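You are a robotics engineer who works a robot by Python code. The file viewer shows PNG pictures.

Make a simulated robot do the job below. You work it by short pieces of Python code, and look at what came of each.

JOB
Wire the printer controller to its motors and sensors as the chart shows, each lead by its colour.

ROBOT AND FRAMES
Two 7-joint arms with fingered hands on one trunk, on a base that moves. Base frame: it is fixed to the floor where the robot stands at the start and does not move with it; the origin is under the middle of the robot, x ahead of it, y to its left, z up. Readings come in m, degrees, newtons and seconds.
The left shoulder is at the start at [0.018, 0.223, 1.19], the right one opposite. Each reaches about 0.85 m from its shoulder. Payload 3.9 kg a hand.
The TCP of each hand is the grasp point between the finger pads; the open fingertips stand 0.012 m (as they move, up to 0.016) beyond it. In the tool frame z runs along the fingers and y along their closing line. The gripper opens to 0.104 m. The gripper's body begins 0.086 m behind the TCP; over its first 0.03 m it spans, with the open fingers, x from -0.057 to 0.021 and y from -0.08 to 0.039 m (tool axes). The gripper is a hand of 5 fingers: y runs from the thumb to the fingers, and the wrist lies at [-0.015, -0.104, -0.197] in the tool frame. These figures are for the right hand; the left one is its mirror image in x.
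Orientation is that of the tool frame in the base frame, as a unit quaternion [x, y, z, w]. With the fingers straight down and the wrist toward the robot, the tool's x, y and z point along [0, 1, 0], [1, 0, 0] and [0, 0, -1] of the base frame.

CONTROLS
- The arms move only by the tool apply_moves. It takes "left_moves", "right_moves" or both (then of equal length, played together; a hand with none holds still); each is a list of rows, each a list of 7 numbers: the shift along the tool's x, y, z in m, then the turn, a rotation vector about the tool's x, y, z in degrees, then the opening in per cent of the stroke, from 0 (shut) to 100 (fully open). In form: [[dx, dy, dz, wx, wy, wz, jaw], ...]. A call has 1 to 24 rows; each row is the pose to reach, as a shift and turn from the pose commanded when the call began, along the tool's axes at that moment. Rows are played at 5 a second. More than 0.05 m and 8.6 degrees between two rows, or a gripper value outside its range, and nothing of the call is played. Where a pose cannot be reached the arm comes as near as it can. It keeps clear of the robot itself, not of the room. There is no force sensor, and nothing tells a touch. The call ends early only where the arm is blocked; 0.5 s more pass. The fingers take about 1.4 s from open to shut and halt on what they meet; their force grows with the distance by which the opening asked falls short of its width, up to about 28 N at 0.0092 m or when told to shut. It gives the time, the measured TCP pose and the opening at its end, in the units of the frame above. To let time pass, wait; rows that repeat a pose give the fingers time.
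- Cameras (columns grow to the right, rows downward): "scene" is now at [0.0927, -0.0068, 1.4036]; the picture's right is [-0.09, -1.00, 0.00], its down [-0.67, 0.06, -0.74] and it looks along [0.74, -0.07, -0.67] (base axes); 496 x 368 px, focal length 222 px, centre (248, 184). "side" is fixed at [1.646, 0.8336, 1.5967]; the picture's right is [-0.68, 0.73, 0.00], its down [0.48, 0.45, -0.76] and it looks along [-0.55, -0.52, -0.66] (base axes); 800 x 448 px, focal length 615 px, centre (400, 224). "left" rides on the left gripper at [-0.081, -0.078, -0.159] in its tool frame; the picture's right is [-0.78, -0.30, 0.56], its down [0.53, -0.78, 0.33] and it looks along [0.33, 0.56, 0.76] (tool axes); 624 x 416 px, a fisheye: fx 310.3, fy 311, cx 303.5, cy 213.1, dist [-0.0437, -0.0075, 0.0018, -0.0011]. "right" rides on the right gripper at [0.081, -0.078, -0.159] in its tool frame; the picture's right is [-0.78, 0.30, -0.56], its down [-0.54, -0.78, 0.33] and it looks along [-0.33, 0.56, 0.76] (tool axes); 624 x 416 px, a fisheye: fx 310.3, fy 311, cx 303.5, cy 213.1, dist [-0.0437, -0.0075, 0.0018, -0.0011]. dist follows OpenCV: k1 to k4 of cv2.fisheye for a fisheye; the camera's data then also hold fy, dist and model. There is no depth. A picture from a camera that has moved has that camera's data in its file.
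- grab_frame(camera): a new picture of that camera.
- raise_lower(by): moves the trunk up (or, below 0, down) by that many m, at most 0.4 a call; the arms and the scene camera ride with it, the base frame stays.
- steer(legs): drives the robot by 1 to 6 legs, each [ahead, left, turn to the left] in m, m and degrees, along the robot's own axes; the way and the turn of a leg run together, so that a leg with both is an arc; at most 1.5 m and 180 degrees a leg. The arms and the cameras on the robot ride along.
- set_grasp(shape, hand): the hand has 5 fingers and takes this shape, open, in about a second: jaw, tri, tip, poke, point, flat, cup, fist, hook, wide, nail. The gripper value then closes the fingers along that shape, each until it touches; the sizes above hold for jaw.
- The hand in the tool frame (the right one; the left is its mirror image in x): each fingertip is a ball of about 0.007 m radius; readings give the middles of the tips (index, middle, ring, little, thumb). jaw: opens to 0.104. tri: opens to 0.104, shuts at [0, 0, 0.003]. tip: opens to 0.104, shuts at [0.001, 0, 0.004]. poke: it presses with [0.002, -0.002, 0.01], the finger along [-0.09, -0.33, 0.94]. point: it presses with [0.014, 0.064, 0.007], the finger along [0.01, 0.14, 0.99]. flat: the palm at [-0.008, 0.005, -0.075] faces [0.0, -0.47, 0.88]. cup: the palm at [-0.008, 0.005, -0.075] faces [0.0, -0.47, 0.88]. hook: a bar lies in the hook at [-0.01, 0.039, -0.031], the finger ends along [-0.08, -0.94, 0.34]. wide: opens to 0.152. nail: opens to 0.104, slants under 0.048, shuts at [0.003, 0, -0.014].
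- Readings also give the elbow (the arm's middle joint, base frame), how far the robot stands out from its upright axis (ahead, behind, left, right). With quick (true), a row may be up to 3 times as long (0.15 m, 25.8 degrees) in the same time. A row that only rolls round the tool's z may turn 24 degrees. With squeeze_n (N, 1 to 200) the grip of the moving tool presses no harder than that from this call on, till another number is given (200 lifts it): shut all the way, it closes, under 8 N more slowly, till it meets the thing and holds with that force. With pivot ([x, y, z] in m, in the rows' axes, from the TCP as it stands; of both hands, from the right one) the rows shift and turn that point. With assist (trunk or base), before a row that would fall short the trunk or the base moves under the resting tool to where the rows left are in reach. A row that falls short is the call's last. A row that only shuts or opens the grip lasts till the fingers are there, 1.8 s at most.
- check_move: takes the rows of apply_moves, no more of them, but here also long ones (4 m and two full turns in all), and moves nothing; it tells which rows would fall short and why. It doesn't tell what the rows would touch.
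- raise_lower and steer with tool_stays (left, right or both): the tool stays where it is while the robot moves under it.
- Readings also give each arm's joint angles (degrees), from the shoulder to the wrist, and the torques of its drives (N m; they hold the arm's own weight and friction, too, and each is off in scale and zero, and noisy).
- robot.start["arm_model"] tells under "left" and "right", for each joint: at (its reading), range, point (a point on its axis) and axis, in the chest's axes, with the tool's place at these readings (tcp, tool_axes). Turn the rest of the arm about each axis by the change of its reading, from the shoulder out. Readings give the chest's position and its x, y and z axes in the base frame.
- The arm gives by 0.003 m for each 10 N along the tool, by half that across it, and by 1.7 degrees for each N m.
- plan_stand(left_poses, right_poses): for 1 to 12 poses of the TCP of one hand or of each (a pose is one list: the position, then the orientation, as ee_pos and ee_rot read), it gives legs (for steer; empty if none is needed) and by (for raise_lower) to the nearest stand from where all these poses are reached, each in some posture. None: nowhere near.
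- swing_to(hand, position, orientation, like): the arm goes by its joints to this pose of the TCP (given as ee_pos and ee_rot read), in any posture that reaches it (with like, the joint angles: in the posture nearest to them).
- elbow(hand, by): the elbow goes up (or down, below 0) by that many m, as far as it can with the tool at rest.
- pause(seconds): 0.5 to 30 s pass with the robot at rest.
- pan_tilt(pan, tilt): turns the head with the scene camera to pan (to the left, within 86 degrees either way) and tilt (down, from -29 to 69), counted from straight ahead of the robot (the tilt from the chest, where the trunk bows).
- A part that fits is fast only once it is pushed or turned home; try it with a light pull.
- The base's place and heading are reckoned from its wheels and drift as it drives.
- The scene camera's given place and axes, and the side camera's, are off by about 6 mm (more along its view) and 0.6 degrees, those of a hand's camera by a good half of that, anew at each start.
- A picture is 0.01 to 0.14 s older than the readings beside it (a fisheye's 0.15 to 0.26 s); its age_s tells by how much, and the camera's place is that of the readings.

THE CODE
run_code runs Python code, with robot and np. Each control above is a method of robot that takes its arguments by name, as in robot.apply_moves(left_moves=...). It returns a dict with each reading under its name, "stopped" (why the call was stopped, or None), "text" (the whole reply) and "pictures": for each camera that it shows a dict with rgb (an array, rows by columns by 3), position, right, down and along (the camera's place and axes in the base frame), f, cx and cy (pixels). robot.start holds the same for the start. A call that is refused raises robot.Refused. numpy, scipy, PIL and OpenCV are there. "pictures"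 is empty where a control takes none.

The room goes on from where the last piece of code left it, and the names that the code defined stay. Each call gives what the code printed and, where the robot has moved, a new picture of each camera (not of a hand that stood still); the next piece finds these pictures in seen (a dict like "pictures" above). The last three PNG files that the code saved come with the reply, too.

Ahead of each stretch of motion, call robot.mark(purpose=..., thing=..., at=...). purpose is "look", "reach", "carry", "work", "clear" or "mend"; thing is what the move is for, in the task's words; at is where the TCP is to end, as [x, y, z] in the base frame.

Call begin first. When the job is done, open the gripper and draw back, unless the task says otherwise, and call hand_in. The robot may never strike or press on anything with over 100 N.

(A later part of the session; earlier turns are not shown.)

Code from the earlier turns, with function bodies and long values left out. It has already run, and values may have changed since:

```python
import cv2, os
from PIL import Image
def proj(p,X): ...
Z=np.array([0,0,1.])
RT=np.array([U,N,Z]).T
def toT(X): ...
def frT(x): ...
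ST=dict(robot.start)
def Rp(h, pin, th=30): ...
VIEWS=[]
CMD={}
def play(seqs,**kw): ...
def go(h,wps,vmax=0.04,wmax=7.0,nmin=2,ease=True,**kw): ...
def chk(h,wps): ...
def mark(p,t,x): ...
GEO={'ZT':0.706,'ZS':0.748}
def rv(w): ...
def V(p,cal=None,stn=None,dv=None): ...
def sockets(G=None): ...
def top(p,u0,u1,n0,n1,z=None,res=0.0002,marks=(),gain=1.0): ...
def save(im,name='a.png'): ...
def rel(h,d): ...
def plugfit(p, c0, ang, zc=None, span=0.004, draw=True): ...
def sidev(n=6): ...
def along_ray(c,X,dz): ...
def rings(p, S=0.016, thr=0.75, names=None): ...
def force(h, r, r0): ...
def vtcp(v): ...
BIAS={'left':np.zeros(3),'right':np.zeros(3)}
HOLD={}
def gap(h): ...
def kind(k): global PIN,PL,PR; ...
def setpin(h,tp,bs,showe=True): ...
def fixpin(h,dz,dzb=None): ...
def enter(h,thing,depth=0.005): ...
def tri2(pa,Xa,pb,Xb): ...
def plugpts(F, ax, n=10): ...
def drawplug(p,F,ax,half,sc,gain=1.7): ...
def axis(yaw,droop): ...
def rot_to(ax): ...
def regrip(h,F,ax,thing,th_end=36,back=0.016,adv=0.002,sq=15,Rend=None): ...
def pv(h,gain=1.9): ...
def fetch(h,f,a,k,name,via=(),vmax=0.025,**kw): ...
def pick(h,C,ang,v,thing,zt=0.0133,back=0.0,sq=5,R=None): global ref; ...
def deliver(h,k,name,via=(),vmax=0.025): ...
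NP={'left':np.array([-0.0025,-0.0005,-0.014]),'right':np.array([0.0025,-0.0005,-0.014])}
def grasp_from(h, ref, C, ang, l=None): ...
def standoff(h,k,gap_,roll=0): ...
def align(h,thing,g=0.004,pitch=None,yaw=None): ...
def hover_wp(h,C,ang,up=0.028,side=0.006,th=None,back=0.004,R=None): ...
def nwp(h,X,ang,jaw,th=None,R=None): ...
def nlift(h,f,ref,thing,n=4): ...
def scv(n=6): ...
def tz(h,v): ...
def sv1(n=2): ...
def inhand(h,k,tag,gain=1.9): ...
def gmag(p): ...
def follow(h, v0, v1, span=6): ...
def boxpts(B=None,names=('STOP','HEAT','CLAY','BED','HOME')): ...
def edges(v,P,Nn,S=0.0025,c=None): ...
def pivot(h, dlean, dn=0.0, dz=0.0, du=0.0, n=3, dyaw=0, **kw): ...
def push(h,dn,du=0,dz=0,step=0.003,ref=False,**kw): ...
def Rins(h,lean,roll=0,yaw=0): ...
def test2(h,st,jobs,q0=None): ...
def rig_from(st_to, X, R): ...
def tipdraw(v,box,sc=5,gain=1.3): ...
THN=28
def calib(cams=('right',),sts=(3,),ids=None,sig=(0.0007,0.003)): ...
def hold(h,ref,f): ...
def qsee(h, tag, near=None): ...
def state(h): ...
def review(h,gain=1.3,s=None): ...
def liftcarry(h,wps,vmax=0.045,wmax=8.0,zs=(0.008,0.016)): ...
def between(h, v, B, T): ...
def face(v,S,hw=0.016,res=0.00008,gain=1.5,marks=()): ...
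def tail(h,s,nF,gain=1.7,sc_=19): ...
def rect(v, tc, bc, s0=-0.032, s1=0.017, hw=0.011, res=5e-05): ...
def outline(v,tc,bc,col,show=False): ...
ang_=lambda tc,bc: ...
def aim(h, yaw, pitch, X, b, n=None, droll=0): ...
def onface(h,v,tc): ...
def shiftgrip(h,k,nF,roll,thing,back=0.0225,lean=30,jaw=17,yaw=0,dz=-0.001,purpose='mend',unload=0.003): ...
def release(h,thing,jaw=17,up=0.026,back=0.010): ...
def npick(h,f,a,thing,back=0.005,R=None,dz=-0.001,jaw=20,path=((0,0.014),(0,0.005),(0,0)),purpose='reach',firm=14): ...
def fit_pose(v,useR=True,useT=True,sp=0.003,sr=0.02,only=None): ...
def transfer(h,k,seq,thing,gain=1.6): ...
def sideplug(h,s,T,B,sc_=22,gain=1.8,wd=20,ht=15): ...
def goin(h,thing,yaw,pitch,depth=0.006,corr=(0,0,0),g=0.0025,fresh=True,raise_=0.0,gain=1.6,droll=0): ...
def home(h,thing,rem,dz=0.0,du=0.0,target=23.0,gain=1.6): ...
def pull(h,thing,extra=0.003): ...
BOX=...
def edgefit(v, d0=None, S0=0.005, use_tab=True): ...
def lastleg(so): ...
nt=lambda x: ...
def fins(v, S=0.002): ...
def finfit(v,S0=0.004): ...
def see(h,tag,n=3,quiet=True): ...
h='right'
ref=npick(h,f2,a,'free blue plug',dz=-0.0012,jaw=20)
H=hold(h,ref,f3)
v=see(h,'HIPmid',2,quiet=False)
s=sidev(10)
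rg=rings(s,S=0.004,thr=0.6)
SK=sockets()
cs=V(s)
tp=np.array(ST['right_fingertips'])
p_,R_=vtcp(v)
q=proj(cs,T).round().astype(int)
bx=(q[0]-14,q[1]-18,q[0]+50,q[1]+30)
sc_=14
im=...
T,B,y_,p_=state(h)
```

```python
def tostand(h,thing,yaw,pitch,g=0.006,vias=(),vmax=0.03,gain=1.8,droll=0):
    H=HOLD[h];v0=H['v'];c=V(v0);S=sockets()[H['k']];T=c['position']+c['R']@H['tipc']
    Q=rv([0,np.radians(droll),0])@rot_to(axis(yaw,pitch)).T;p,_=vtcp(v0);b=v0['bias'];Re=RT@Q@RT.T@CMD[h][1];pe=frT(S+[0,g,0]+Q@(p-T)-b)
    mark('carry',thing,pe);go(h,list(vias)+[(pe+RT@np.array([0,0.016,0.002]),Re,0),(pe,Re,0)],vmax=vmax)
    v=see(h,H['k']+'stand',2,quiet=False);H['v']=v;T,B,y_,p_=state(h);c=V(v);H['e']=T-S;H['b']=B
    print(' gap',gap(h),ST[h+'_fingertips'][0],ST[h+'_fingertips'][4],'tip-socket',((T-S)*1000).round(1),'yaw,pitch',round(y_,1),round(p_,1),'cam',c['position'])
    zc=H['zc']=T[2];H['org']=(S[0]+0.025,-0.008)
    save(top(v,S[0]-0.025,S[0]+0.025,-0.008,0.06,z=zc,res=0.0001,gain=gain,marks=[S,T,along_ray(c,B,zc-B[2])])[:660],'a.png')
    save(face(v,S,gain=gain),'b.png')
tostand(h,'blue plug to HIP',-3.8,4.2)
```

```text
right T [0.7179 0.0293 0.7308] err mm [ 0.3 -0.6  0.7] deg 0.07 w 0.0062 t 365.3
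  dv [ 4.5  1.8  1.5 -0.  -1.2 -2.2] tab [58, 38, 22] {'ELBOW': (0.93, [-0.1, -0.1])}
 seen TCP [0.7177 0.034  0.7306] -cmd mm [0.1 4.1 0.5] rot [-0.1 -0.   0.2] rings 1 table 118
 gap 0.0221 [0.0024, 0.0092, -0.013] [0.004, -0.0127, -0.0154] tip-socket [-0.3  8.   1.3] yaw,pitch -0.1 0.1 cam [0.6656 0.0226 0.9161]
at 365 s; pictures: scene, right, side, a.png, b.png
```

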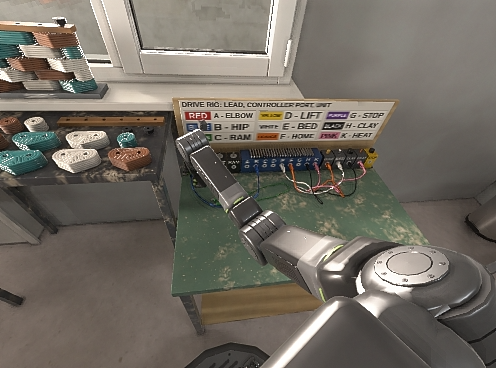

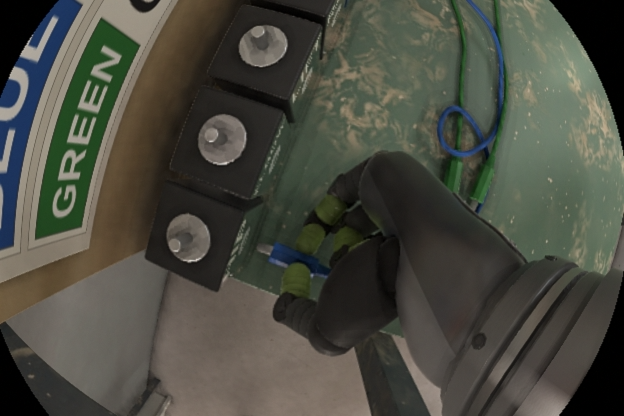

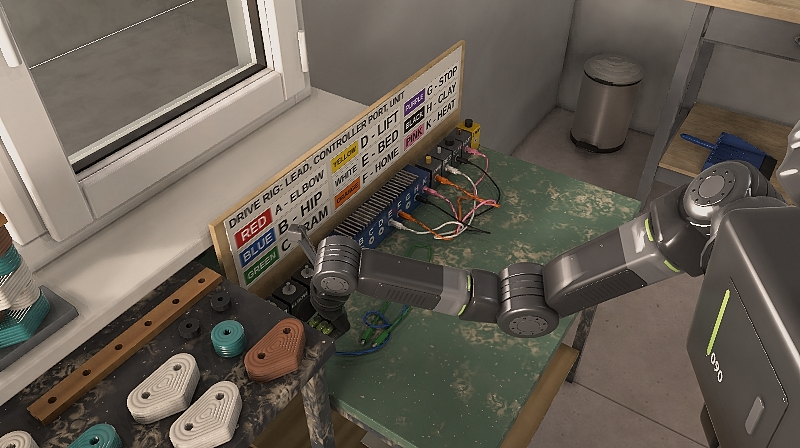

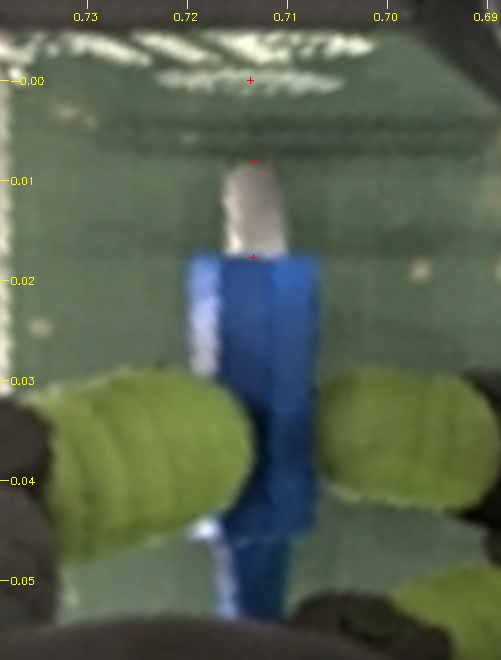

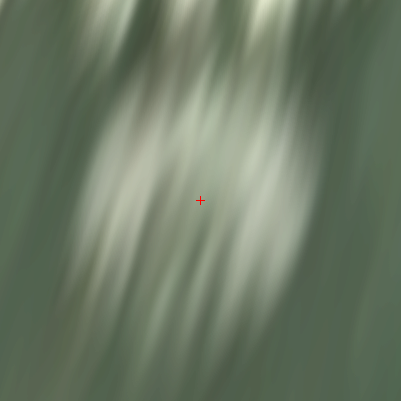

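```python
goin(h,'blue plug into HIP',0,0,depth=0.0045,corr=(-0.0002,0,-0.0004),fresh=False,gain=1.8)
```

```text
tip-socket [-0.5  8.   0.9]
 right T [0.7182 0.0194 0.7305] err mm [0.1 2.  1.3] deg 0.07 w 0.0065 t 366.7
 force [ 1.1 -6.2 -0.3] gap 0.0221
 seen TCP [0.7184 0.0219 0.7299] -cmd mm [0.3 4.5 0.7] rot [-0.1 -0.1  0.1] rings 0 table 161
 tip-socket [ 0.3 -4.1  0.5]
at 367 s; pictures: scene, right, side, a.png
```

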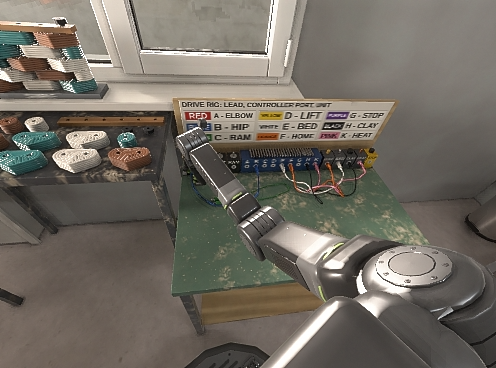

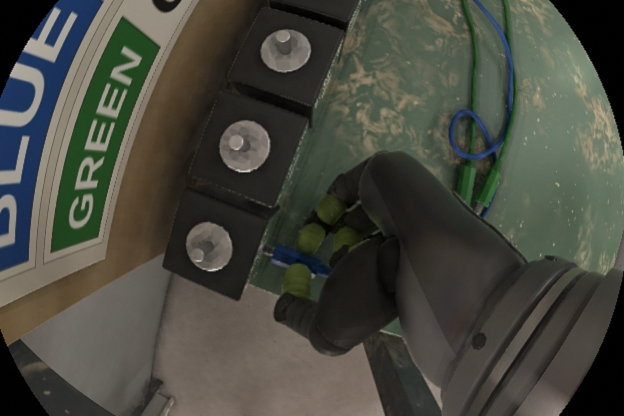

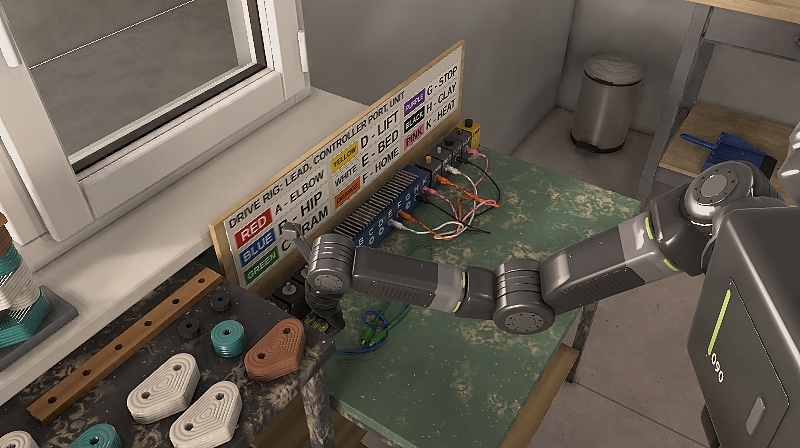

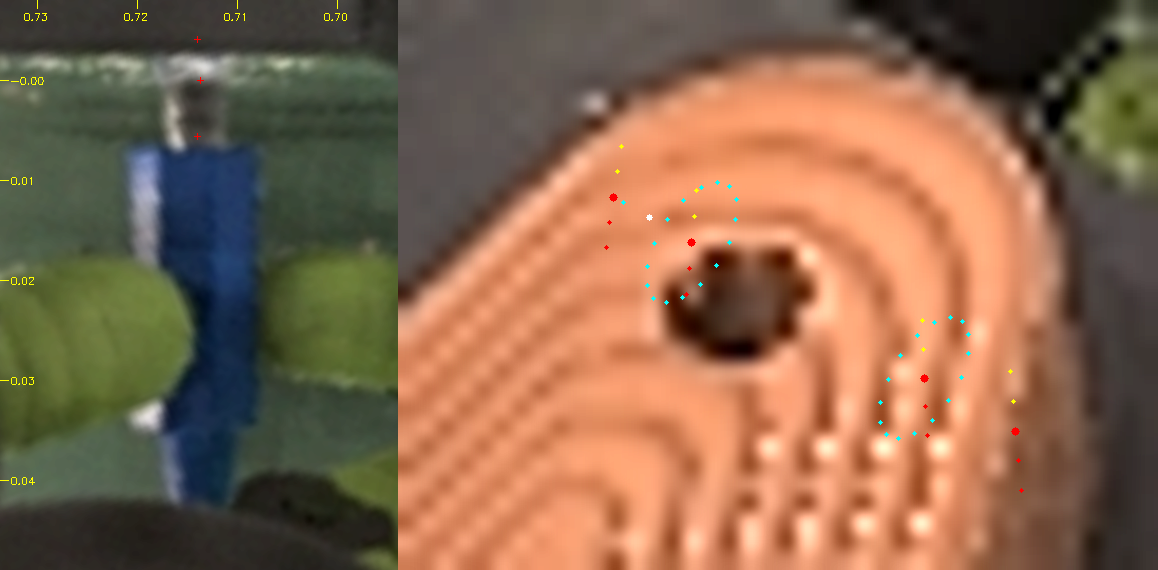

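```python
vm=[x for x in VIEWS if x['tag']=='HIPmid'][-1] if isinstance(VIEWS,list) else [x for x in VIEWS.values() if x['tag']=='HIPmid'][-1]
allv=VIEWS if isinstance(VIEWS,list) else list(VIEWS.values())
vs=[x for x in allv if x['tag']=='HIPstand'][-1]
vi=see(h,'in2',6)
print(BOX,ST['right_fingertips'][0],ST['right_fingertips'][4])
save(np.vstack([top(x,0.58,0.75,-0.06,0.012,z=0.772,res=0.0002,gain=2.2) for x in(vm,vs,vi)]),'a.png')
save(np.hstack([np.clip(rect(x,H['tipc'],H['basec'],s0=-0.033,s1=0.022,hw=0.014,res=0.00006)*g_,0,255).astype(np.uint8) for x,g_ in((vs,1.9),(vi,1.9))]),'b.png')
```

```text
seen TCP [0.7184 0.022  0.7299] -cmd mm [0.3 4.6 0.7] rot [-0.2 -0.1  0.1] rings 0 table 187
{'ZB': np.float64(0.7720627716966842), 'w': np.float64(0.042931992722630555), 'D': np.float64(0.0457424410571997)} [0.0041, 0.0089, -0.0136] [0.0031, -0.0131, -0.0157]
at 367 s; pictures: a.png, b.png
```

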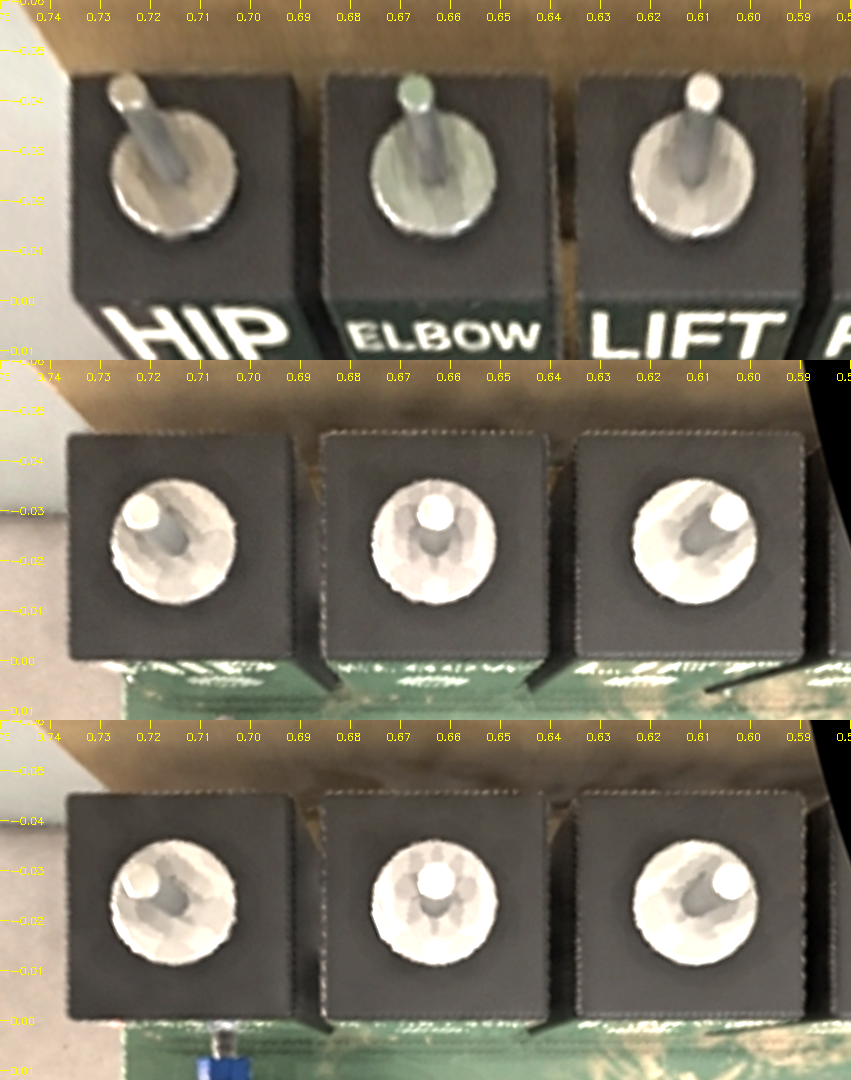

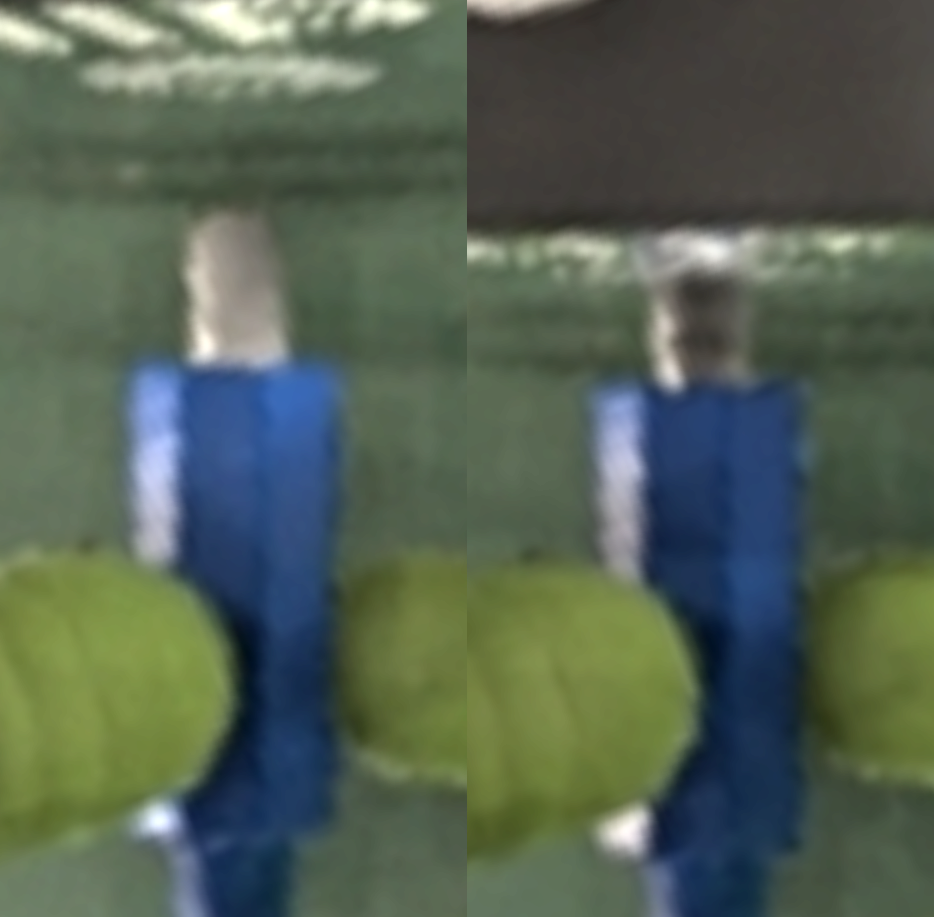

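```python
mark('work','press blue plug home in HIP',rel(h,[0,-0.012,0]));H['v']=vi
i1=push(h,0.005,du=0.0003,squeeze_n=22);save(i1)
```

```text
right T [0.72   0.0162 0.7299] err mm [1.6 3.8 0.7] deg 0.1 w 0.0061 t 367.5
 force [  0.1 -10.5   0.3] gap 0.0211 [0.0027, 0.0092, -0.0125] [0.0028, -0.0117, -0.0152]
 seen TCP [0.7193 0.0199 0.7299] -cmd mm [1.  7.5 0.7] rot [-0.1 -0.1  0.2] rings 0 table 188
at 368 s; pictures: scene, side, a.png
```

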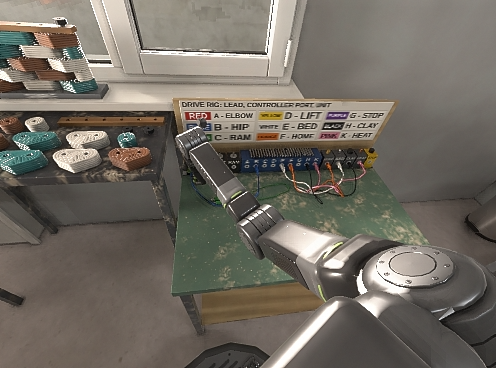

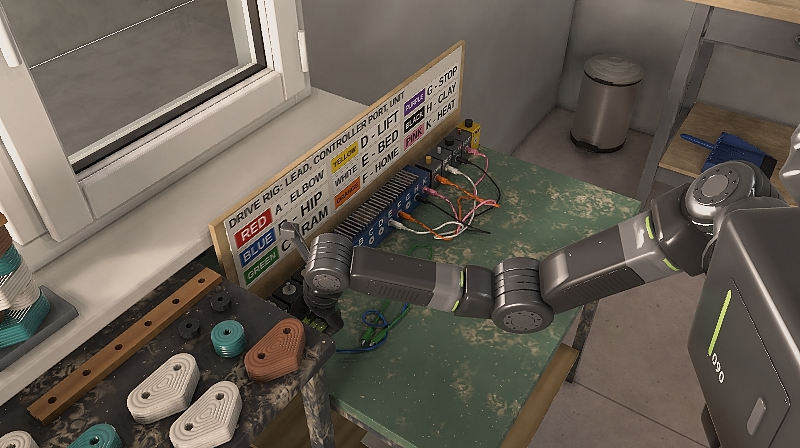

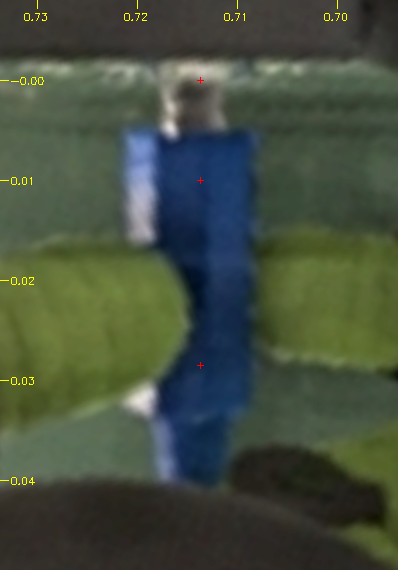

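```python
i1=home(h,'blue plug in HIP',0.0052,du=-0.0008,dz=0.0,gain=2);save(i1)
```

```text
right T [0.7189 0.0118 0.7307] err mm [1.3 7.3 1.5] deg 0.1 w 0.006 t 368.3
 force [ -0.6 -16.8  -1.2] gap 0.0211
 right T [0.7189 0.0074 0.7307] err mm [1.3 7.4 1.5] deg 0.1 w 0.0062 t 369.1
 force [  0.1 -22.1  -2.9] gap 0.0233
 seen TCP [0.7195 0.0116 0.7307] -cmd mm [ 1.9 11.7  1.5] rot [-0.  -0.1  0.2] rings 0 table 179
at 369 s; pictures: scene, right, side, a.png
```

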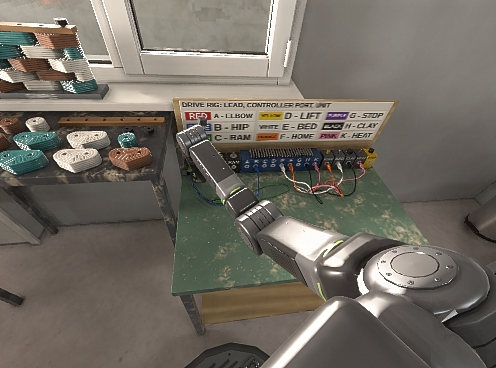

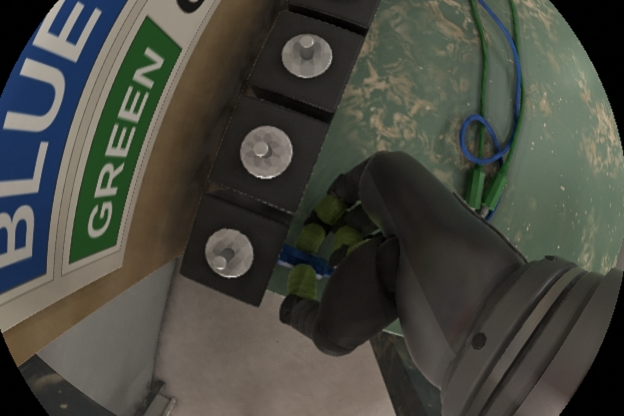

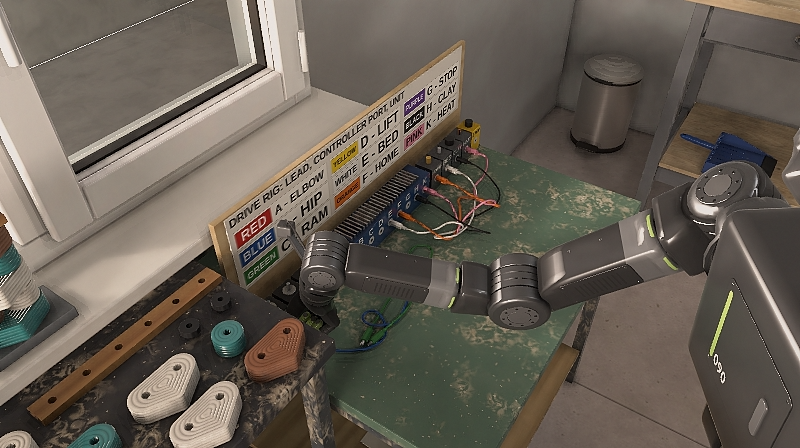

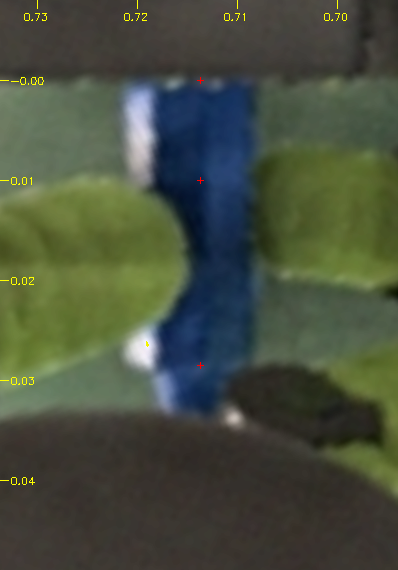

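```python
i2=pull(h,'blue plug in HIP',extra=0.002);save(np.hstack([i1,i2]))
save(top(H['v'],0.42,0.76,-0.01,0.24,res=0.0004,gain=1.8),'b.png')
s=sidev(4);save(top(s,0.33,0.77,-0.02,0.30,res=0.0005,gain=1.5),'c.png')
```

```text
right T [0.7181 0.011  0.7318] err mm [ 0.5 -0.9  2. ] deg 0.17 w 0.0051 t 369.9
 pull force [-3.   3.   1.3] gap 0.0218
 seen TCP [0.7189 0.0121 0.7309] -cmd mm [1.4 0.1 1.2] rot [-0.4 -0.2  0. ] rings 0 table 181
at 370 s; pictures: scene, side, a.png, b.png, c.png
```

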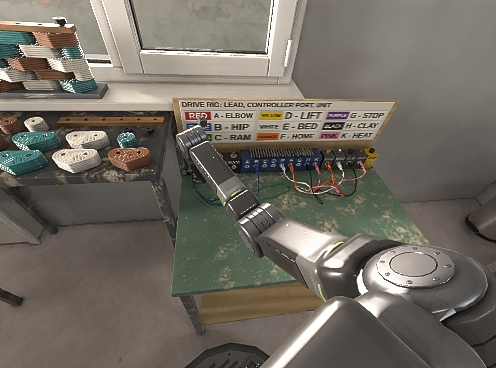

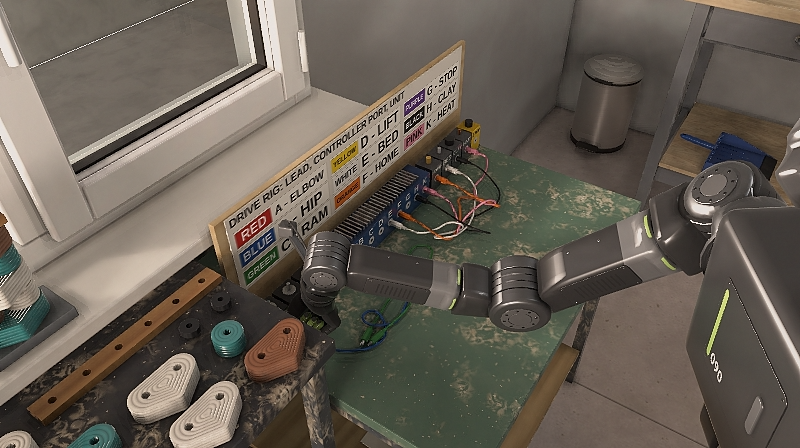

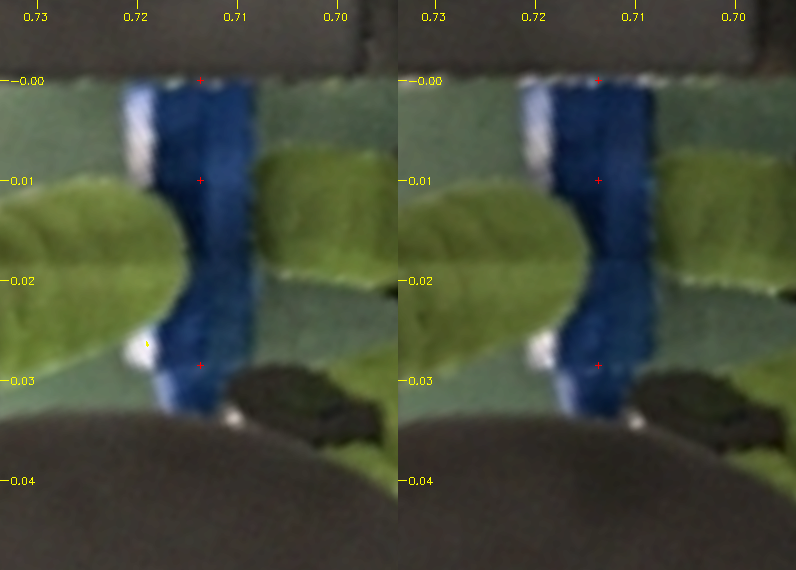

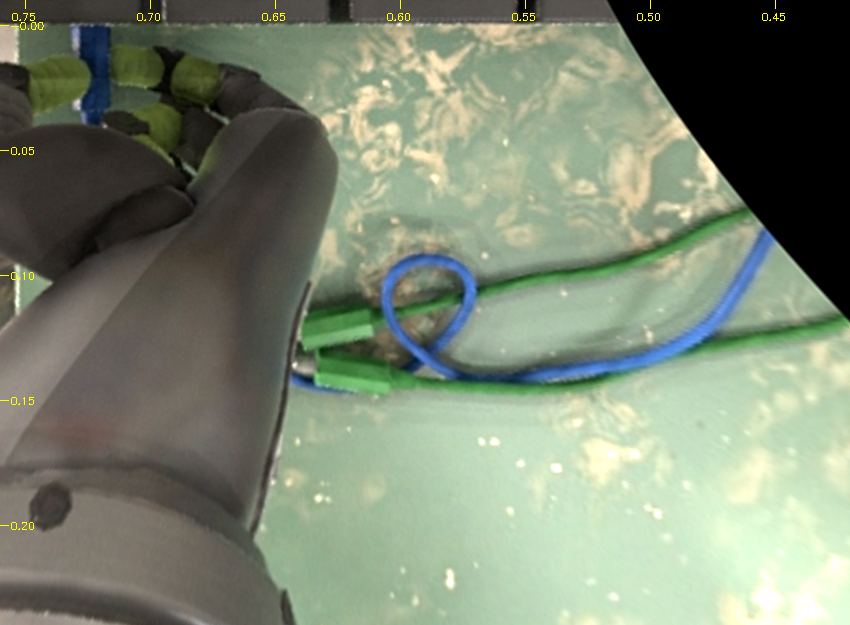

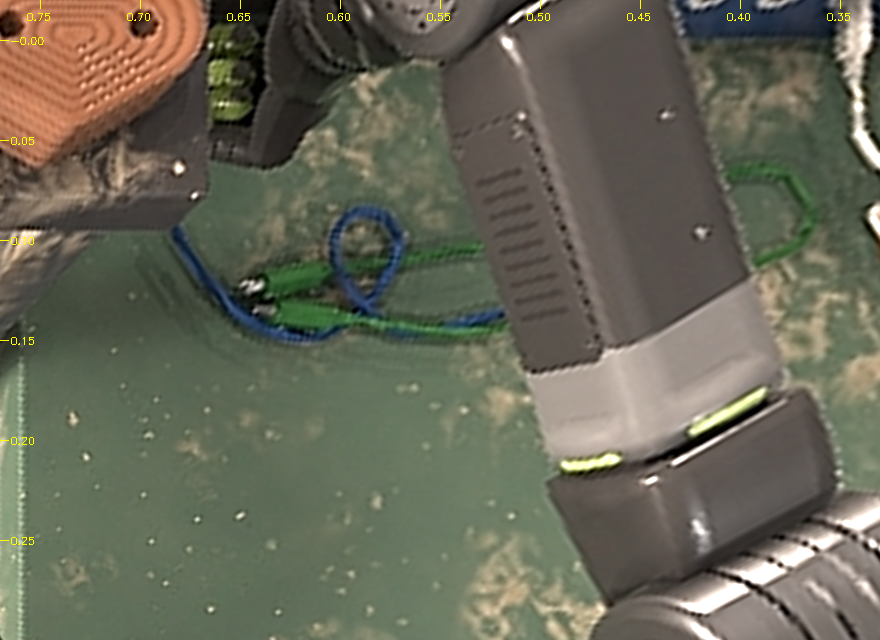

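```python
r=play({h:[(rel(h,[0.0005,0.0025,0]),CMD[h][1],0)]});print(force(h,r,H['r0']),gap(h));v=see(h,'pull2',4);H['v']=v;i3=pv(h);
s=sidev(8)
fo=plugfit(v,(0.619,0.139),-8);fi=plugfit(v,(0.626,0.121),10);fos=plugfit(s,(0.617,0.138),-8);fis=plugfit(s,(0.624,0.12),10)
save(np.hstack([i2,i3]),'a.png')
save(np.hstack([top(x,0.56,0.68,0.075,0.175,res=0.0002,gain=1.8) for x in(v,s)]),'b.png')
```

```text
right T [0.7187 0.0106 0.7307] err mm [ 0.6 -3.8  0.9] deg 0.31 w 0.0046 t 370.4
[-3.5  8.7  2.2] 0.0218
 seen TCP [0.7188 0.0128 0.7312] -cmd mm [ 0.7 -1.7  1.4] rot [-0.4 -0.2  0.1] rings 0 table 180
 plug [0.6194 0.1384 0.7048] pin -12.0 score 0.6
 plug [0.6254 0.1206 0.7048] pin 10.9 score 0.48
 plug [0.6173 0.1364 0.7048] pin -5.5 score 0.78
 plug [0.6214 0.1193 0.7048] pin -3.0 score 0.51
at 370 s; pictures: scene, side, a.png, b.png
```

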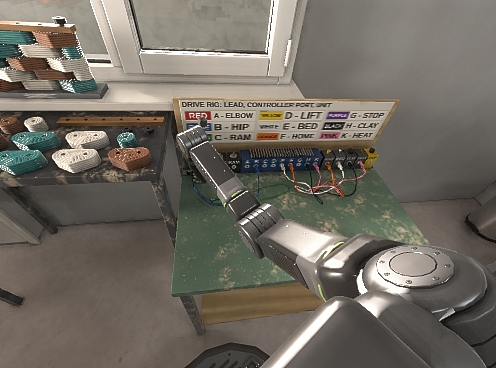

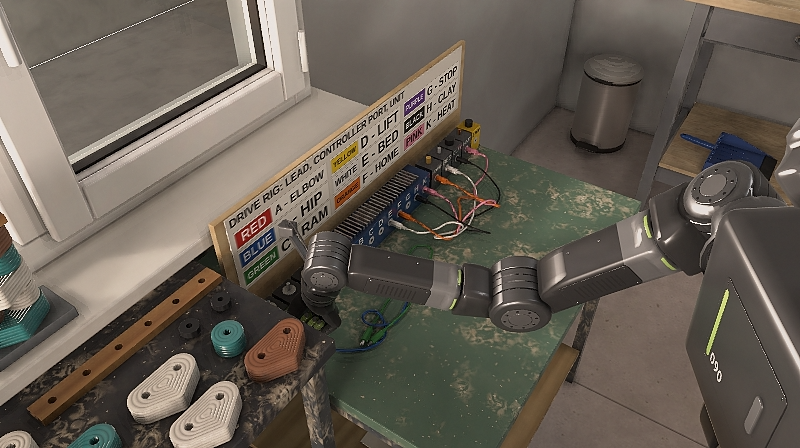

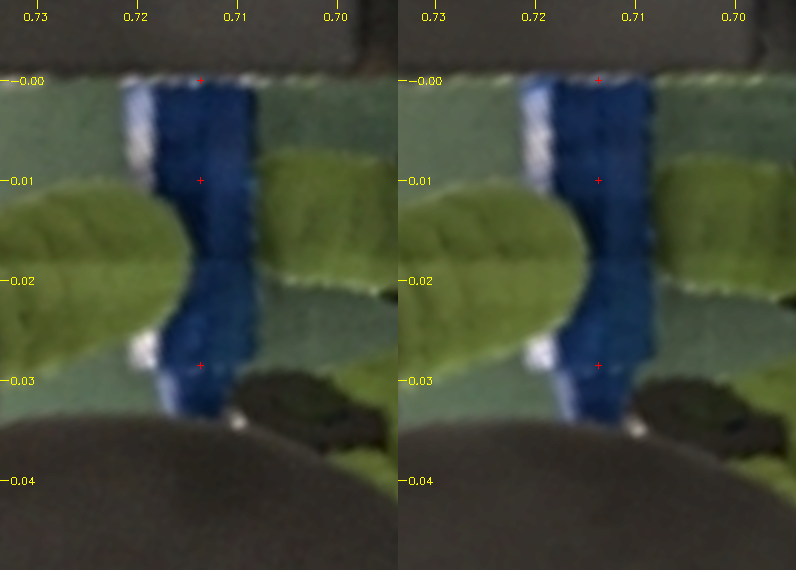

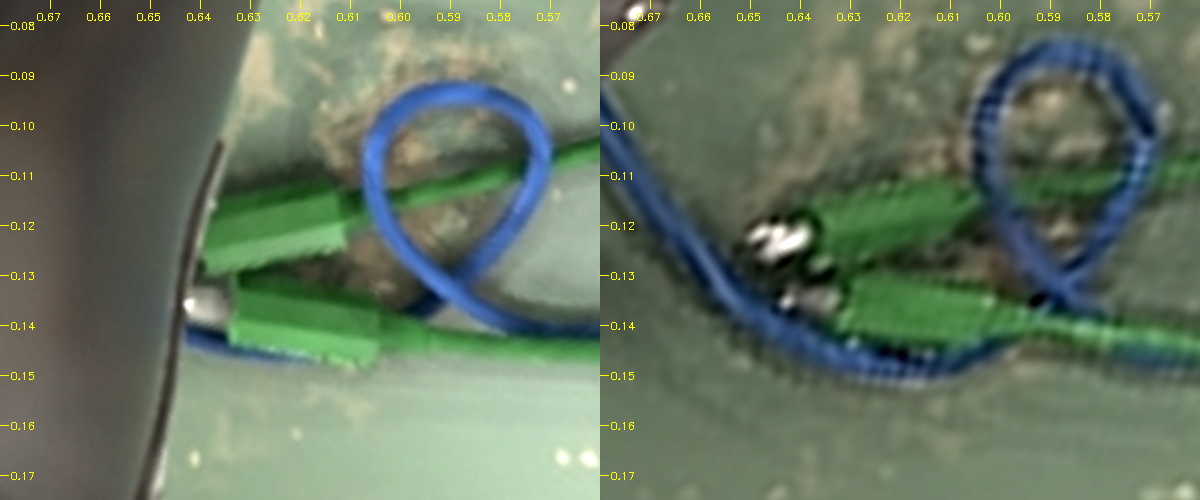

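```python
kind('barrel')
Cg=np.array([0.6185,0.1385,GEO['ZT']+0.006]);ang=-6
hw=hover_wp(h,Cg+[0,0.0045,0],ang,side=0.0,up=0.03,back=0.004)
w0=(rel(h,[-0.017,0.006,0.02]),CMD[h][1],19)
vias=[nwp(h,(0.675,0.06,0.785),0,18,R=Rins(h,THN,-28,10)),nwp(h,(0.63,0.125,0.775),0,17,R=Rins(h,THN,-6,60))]
chk(h,[w0]+vias+[(hw[0],hw[1],17)])
mark('clear','blue plug in HIP',w0[0]);play({h:[(rel(h,[0,-0.002,0]),CMD[h][1],17)]})
mark('reach','outer green plug',hw[0])
go(h,[w0]+vias+[(hw[0],hw[1],17)],vmax=0.035,wmax=7.8)
a=see(h,'green hover',3);s=sidev(6);p_,R_=vtcp(a);tips=[p_+R_@np.array(t) for t in ST['right_fingertips']];print(np.array(tips).round(4))
save(np.hstack([top(x,0.56,0.68,0.075,0.185,res=0.0002,gain=1.6,marks=[tips[0],tips[4]]) for x in(a,s)]),'b.png')
```

```text
every row is in reach
 right T [0.7188 0.0116 0.731 ] err mm [ 0.7 -0.8  1.2] deg 0.07 w 0.0188 t 371.8
 right T [0.6182 0.1417 0.7234] err mm [0.1 0.6 1.8] deg 0.34 w 0.0185 t 376.2
 seen TCP [0.6187 0.1425 0.723 ] -cmd mm [0.6 1.3 1.4] rot [ 0.3 -0.3 -0.2] rings 7 table 62
[[0.6137 0.1261 0.7354]
 [0.5888 0.1491 0.7608]
 [0.5713 0.1543 0.7599]
 [0.5588 0.1564 0.7607]
 [0.6151 0.1608 0.7368]]
at 376 s; pictures: scene, right, side, b.png
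```

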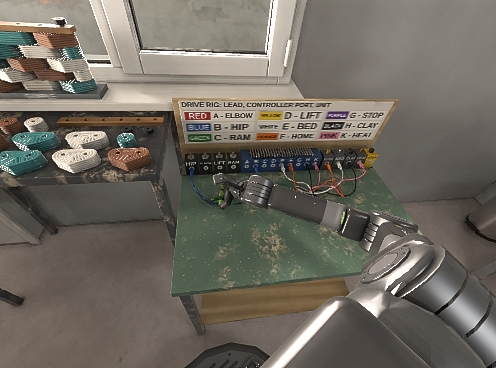

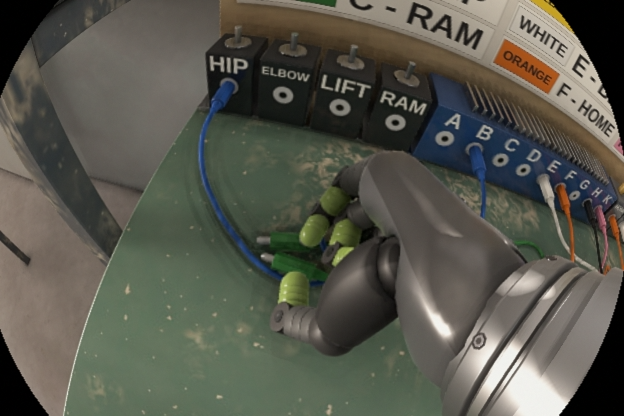

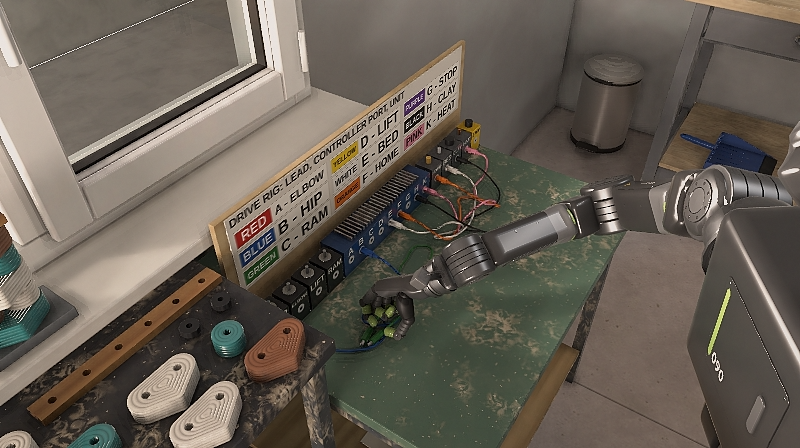

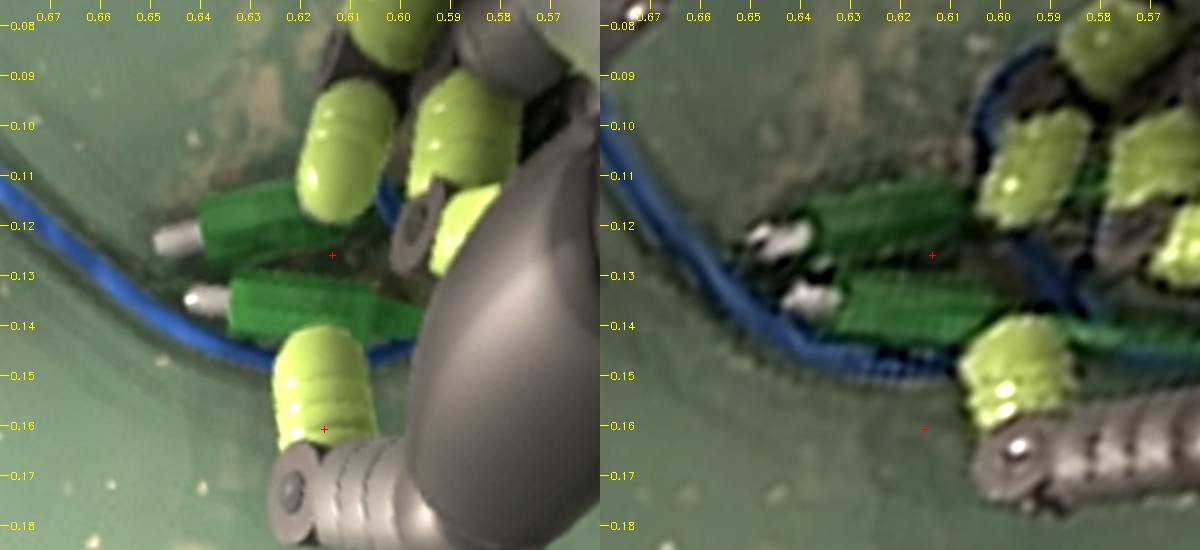

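```python
R=CMD[h][1];r0=dict(ST);mark('reach','outer green plug',rel(h,[0.0005,-0.001,-0.0235]))
r=play({h:[(rel(h,[0.0005,0.0015,-0.012]),R,17),(rel(h,[0.0005,0.0015,-0.020]),R,17),(rel(h,[0.0005,0.0005,-0.0235]),R,17)]});print(force(h,r,r0))
r=play({h:[(rel(h,[0,-0.002,0]),R,0)]},squeeze_n=5);print(force(h,r,r0),gap(h))
a=see(h,'green pinch',3);s=sidev(6);p_,R_=vtcp(a);tips=[p_+R_@np.array(t) for t in ST['right_fingertips']];print(np.array(tips).round(4)[[0,4]])
save(np.hstack([top(x,0.56,0.68,0.075,0.185,res=0.0002,gain=1.6,marks=[tips[0],tips[4]]) for x in(a,s)]),'b.png')
```

```text
right T [0.6194 0.1418 0.7039] err mm [0.8 0.2 5.8] deg 0.59 w 0.0189 t 377.1
[ 0.3  1.6 -6.5]
 right T [0.6187 0.1398 0.7039] err mm [0.1 0.2 5.8] deg 0.66 w 0.01 t 377.8
[ 1.   2.3 -6.7] 0.0226
 seen TCP [0.6189 0.14   0.7036] -cmd mm [0.3 0.3 5.5] rot [-0.3 -0.4 -0.3] rings 7 table 76
[[0.6144 0.1302 0.7172]
 [0.6156 0.1528 0.7178]]
at 378 s; pictures: scene, right, side, b.png
```

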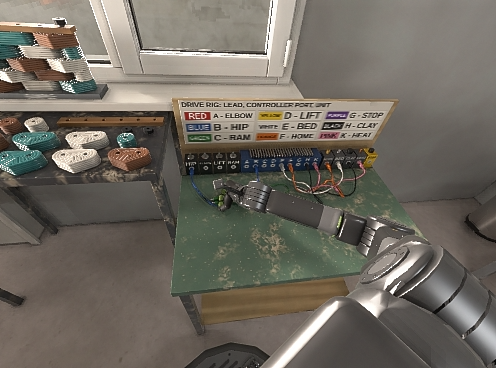

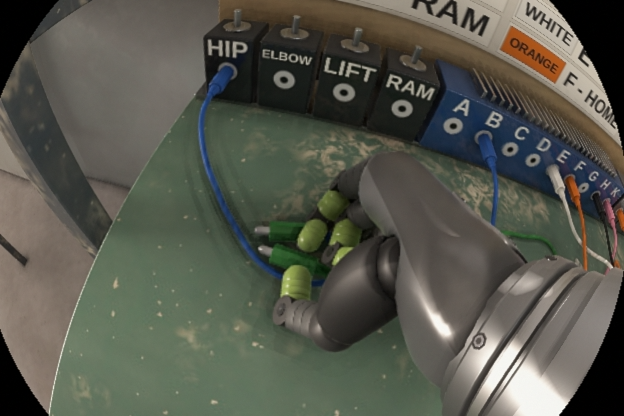

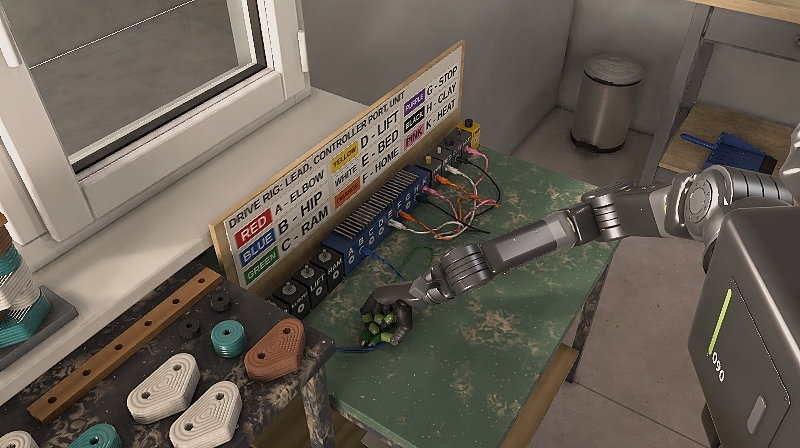

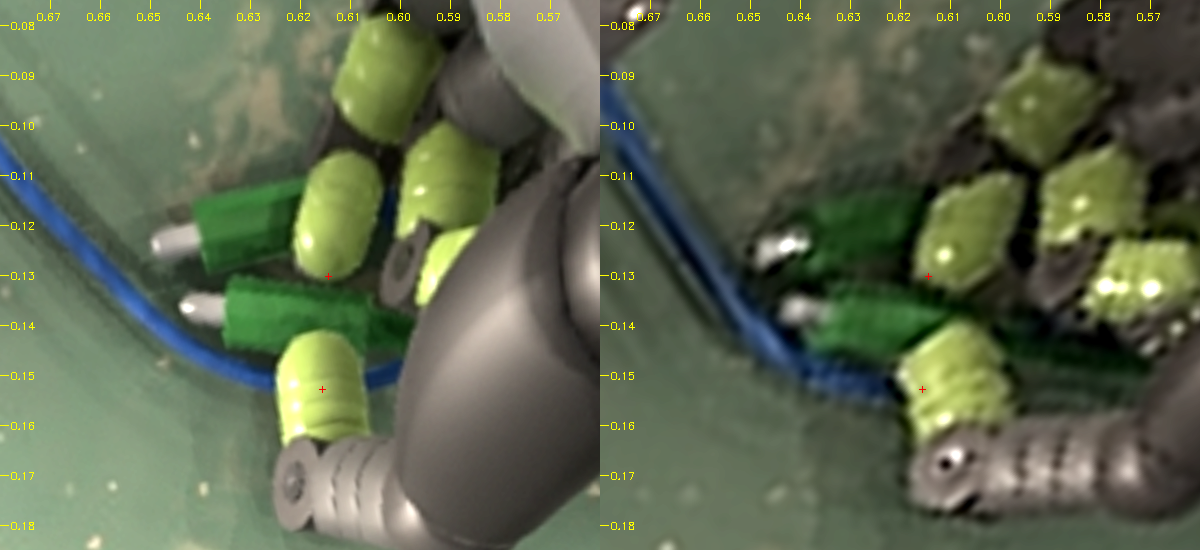

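```python
mark('work','sweep the inner green plug aside',rel(h,[0,-0.010,0.0]))
r=play({h:[(rel(h,[0,-0.003,0.001]),R,16),(rel(h,[0,-0.0065,0.001]),R,22),(rel(h,[0,-0.010,0.0005]),R,29)]});print(force(h,r,r0))
a=see(h,'green swept',3);s=sidev(6);p_,R_=vtcp(a);tips=[p_+R_@np.array(t) for t in ST['right_fingertips']];print(np.array(tips).round(4)[[0,4]])
save(np.hstack([top(x,0.56,0.68,0.065,0.185,res=0.0002,gain=1.6,marks=[tips[0],tips[4]]) for x in(a,s)]),'b.png')
```

```text
right T [0.6185 0.1293 0.6988] err mm [-0.1 -0.4  0.2] deg 0.29 w 0.0348 t 379.0
[-0.1  0.7 -0.3]
 seen TCP [0.6194 0.1306 0.6999] -cmd mm [0.8 0.9 1.4] rot [ 0.3 -0.3 -0.2] rings 7 table 79
[[0.6108 0.1046 0.7127]
 [0.6168 0.1543 0.7146]]
at 380 s; pictures: scene, right, side, b.png
```

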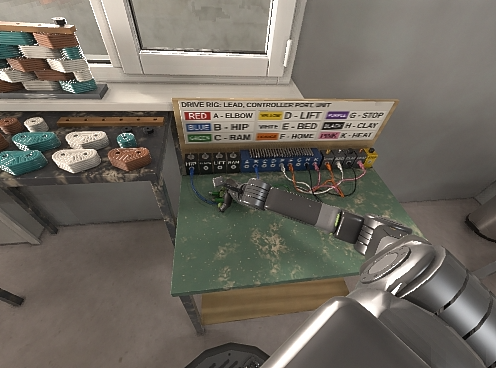

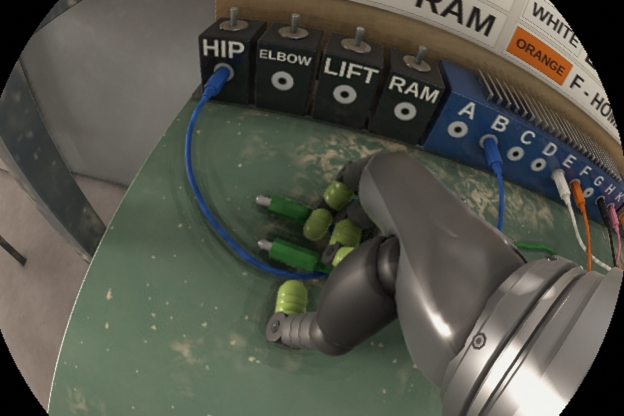

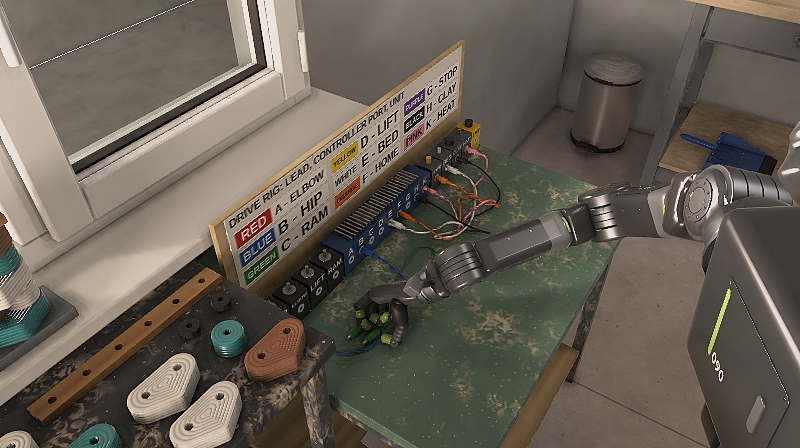

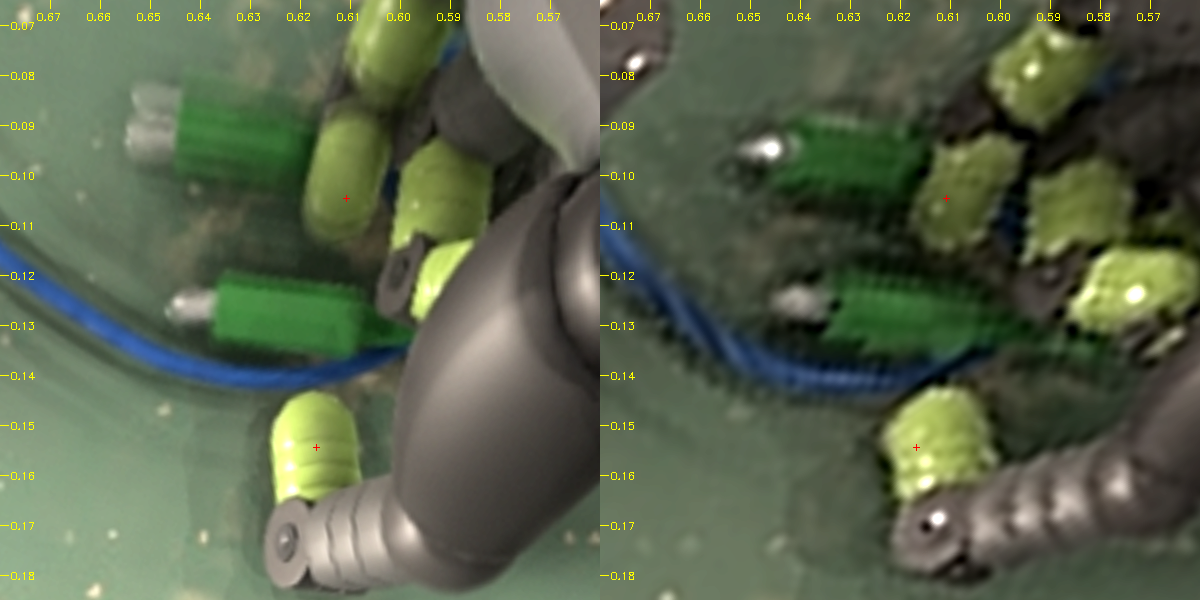

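```python
a=see(h,'green swept2',3);f2=plugfit(a,(0.623,0.1275),-3);fi=plugfit(a,(0.63,0.095),-3,span=0.008)
R=Rp(h,-4,THN);C=f2[0];d=np.array([np.cos(np.radians(f2[1])),np.sin(np.radians(f2[1])),0])
G=C-d*0.003;G[2]=GEO['ZT']+0.0065-0.0012;b=0.6*a['bias']+0.4*BIAS[h];b[2]=0;p=frT(G-b)-R@NP[h];print(toT(p),toT(CMD[h][0]))
mark('reach','outer green plug',p);r0=dict(ST)
r=play({h:[((p+CMD[h][0])/2*[1,1,0]+Z*(p[2]+0.009),R,19),(p+Z*0.0085,R,12),(p+Z*0.0085,R,12),(p+Z*0.004,R,12),(p,R,12)]});print(force(h,r,r0),gap(h))
r=play({h:[(p,R,0)]},squeeze_n=5);print(force(h,r,r0),gap(h))
a=see(h,'green pinch2',3);s=sidev(6);tz(h,a);p_,R_=vtcp(a);tips=[p_+R_@np.array(t) for t in ST['right_fingertips']];print(np.array(tips).round(4)[[0,4]])
save(np.hstack([top(x,0.56,0.68,0.065,0.185,res=0.0002,gain=1.6,marks=[tips[0],tips[4]]) for x in(a,s)]),'b.png')
```

```text
seen TCP [0.6193 0.1305 0.7001] -cmd mm [0.7 0.8 1.5] rot [ 0.3 -0.3 -0.2] rings 7 table 88
 plug [0.6221 0.1271 0.7048] pin -10.1 score 0.68
 plug [0.6318 0.0957 0.7048] pin -8.9 score 0.66
[0.6228 0.1259 0.6906] [0.6186 0.1297 0.6986]
 right T [0.6216 0.1248 0.6967] err mm [-1.1 -1.1  6.1] deg 0.81 w 0.013 t 381.7
[ 2.7  1.5 -7.8] 0.023
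 right T [0.6217 0.125  0.697 ] err mm [-1.1 -0.9  6.4] deg 0.89 w 0.0101 t 382.8
[ 3.6  0.5 -8.9] 0.0232
 seen TCP [0.6225 0.1261 0.6983] -cmd mm [-0.3  0.3  7.7] rot [-0.3 -0.4  0.1] rings 7 table 85
 tips z [13.2 13.7] gap 0.0232 [0.0024, 0.0118, -0.0142] [0.0034, -0.0114, -0.0144]
[[0.6171 0.1147 0.712 ]
 [0.6194 0.1378 0.7125]]
at 383 s; pictures: scene, right, side, b.png
```

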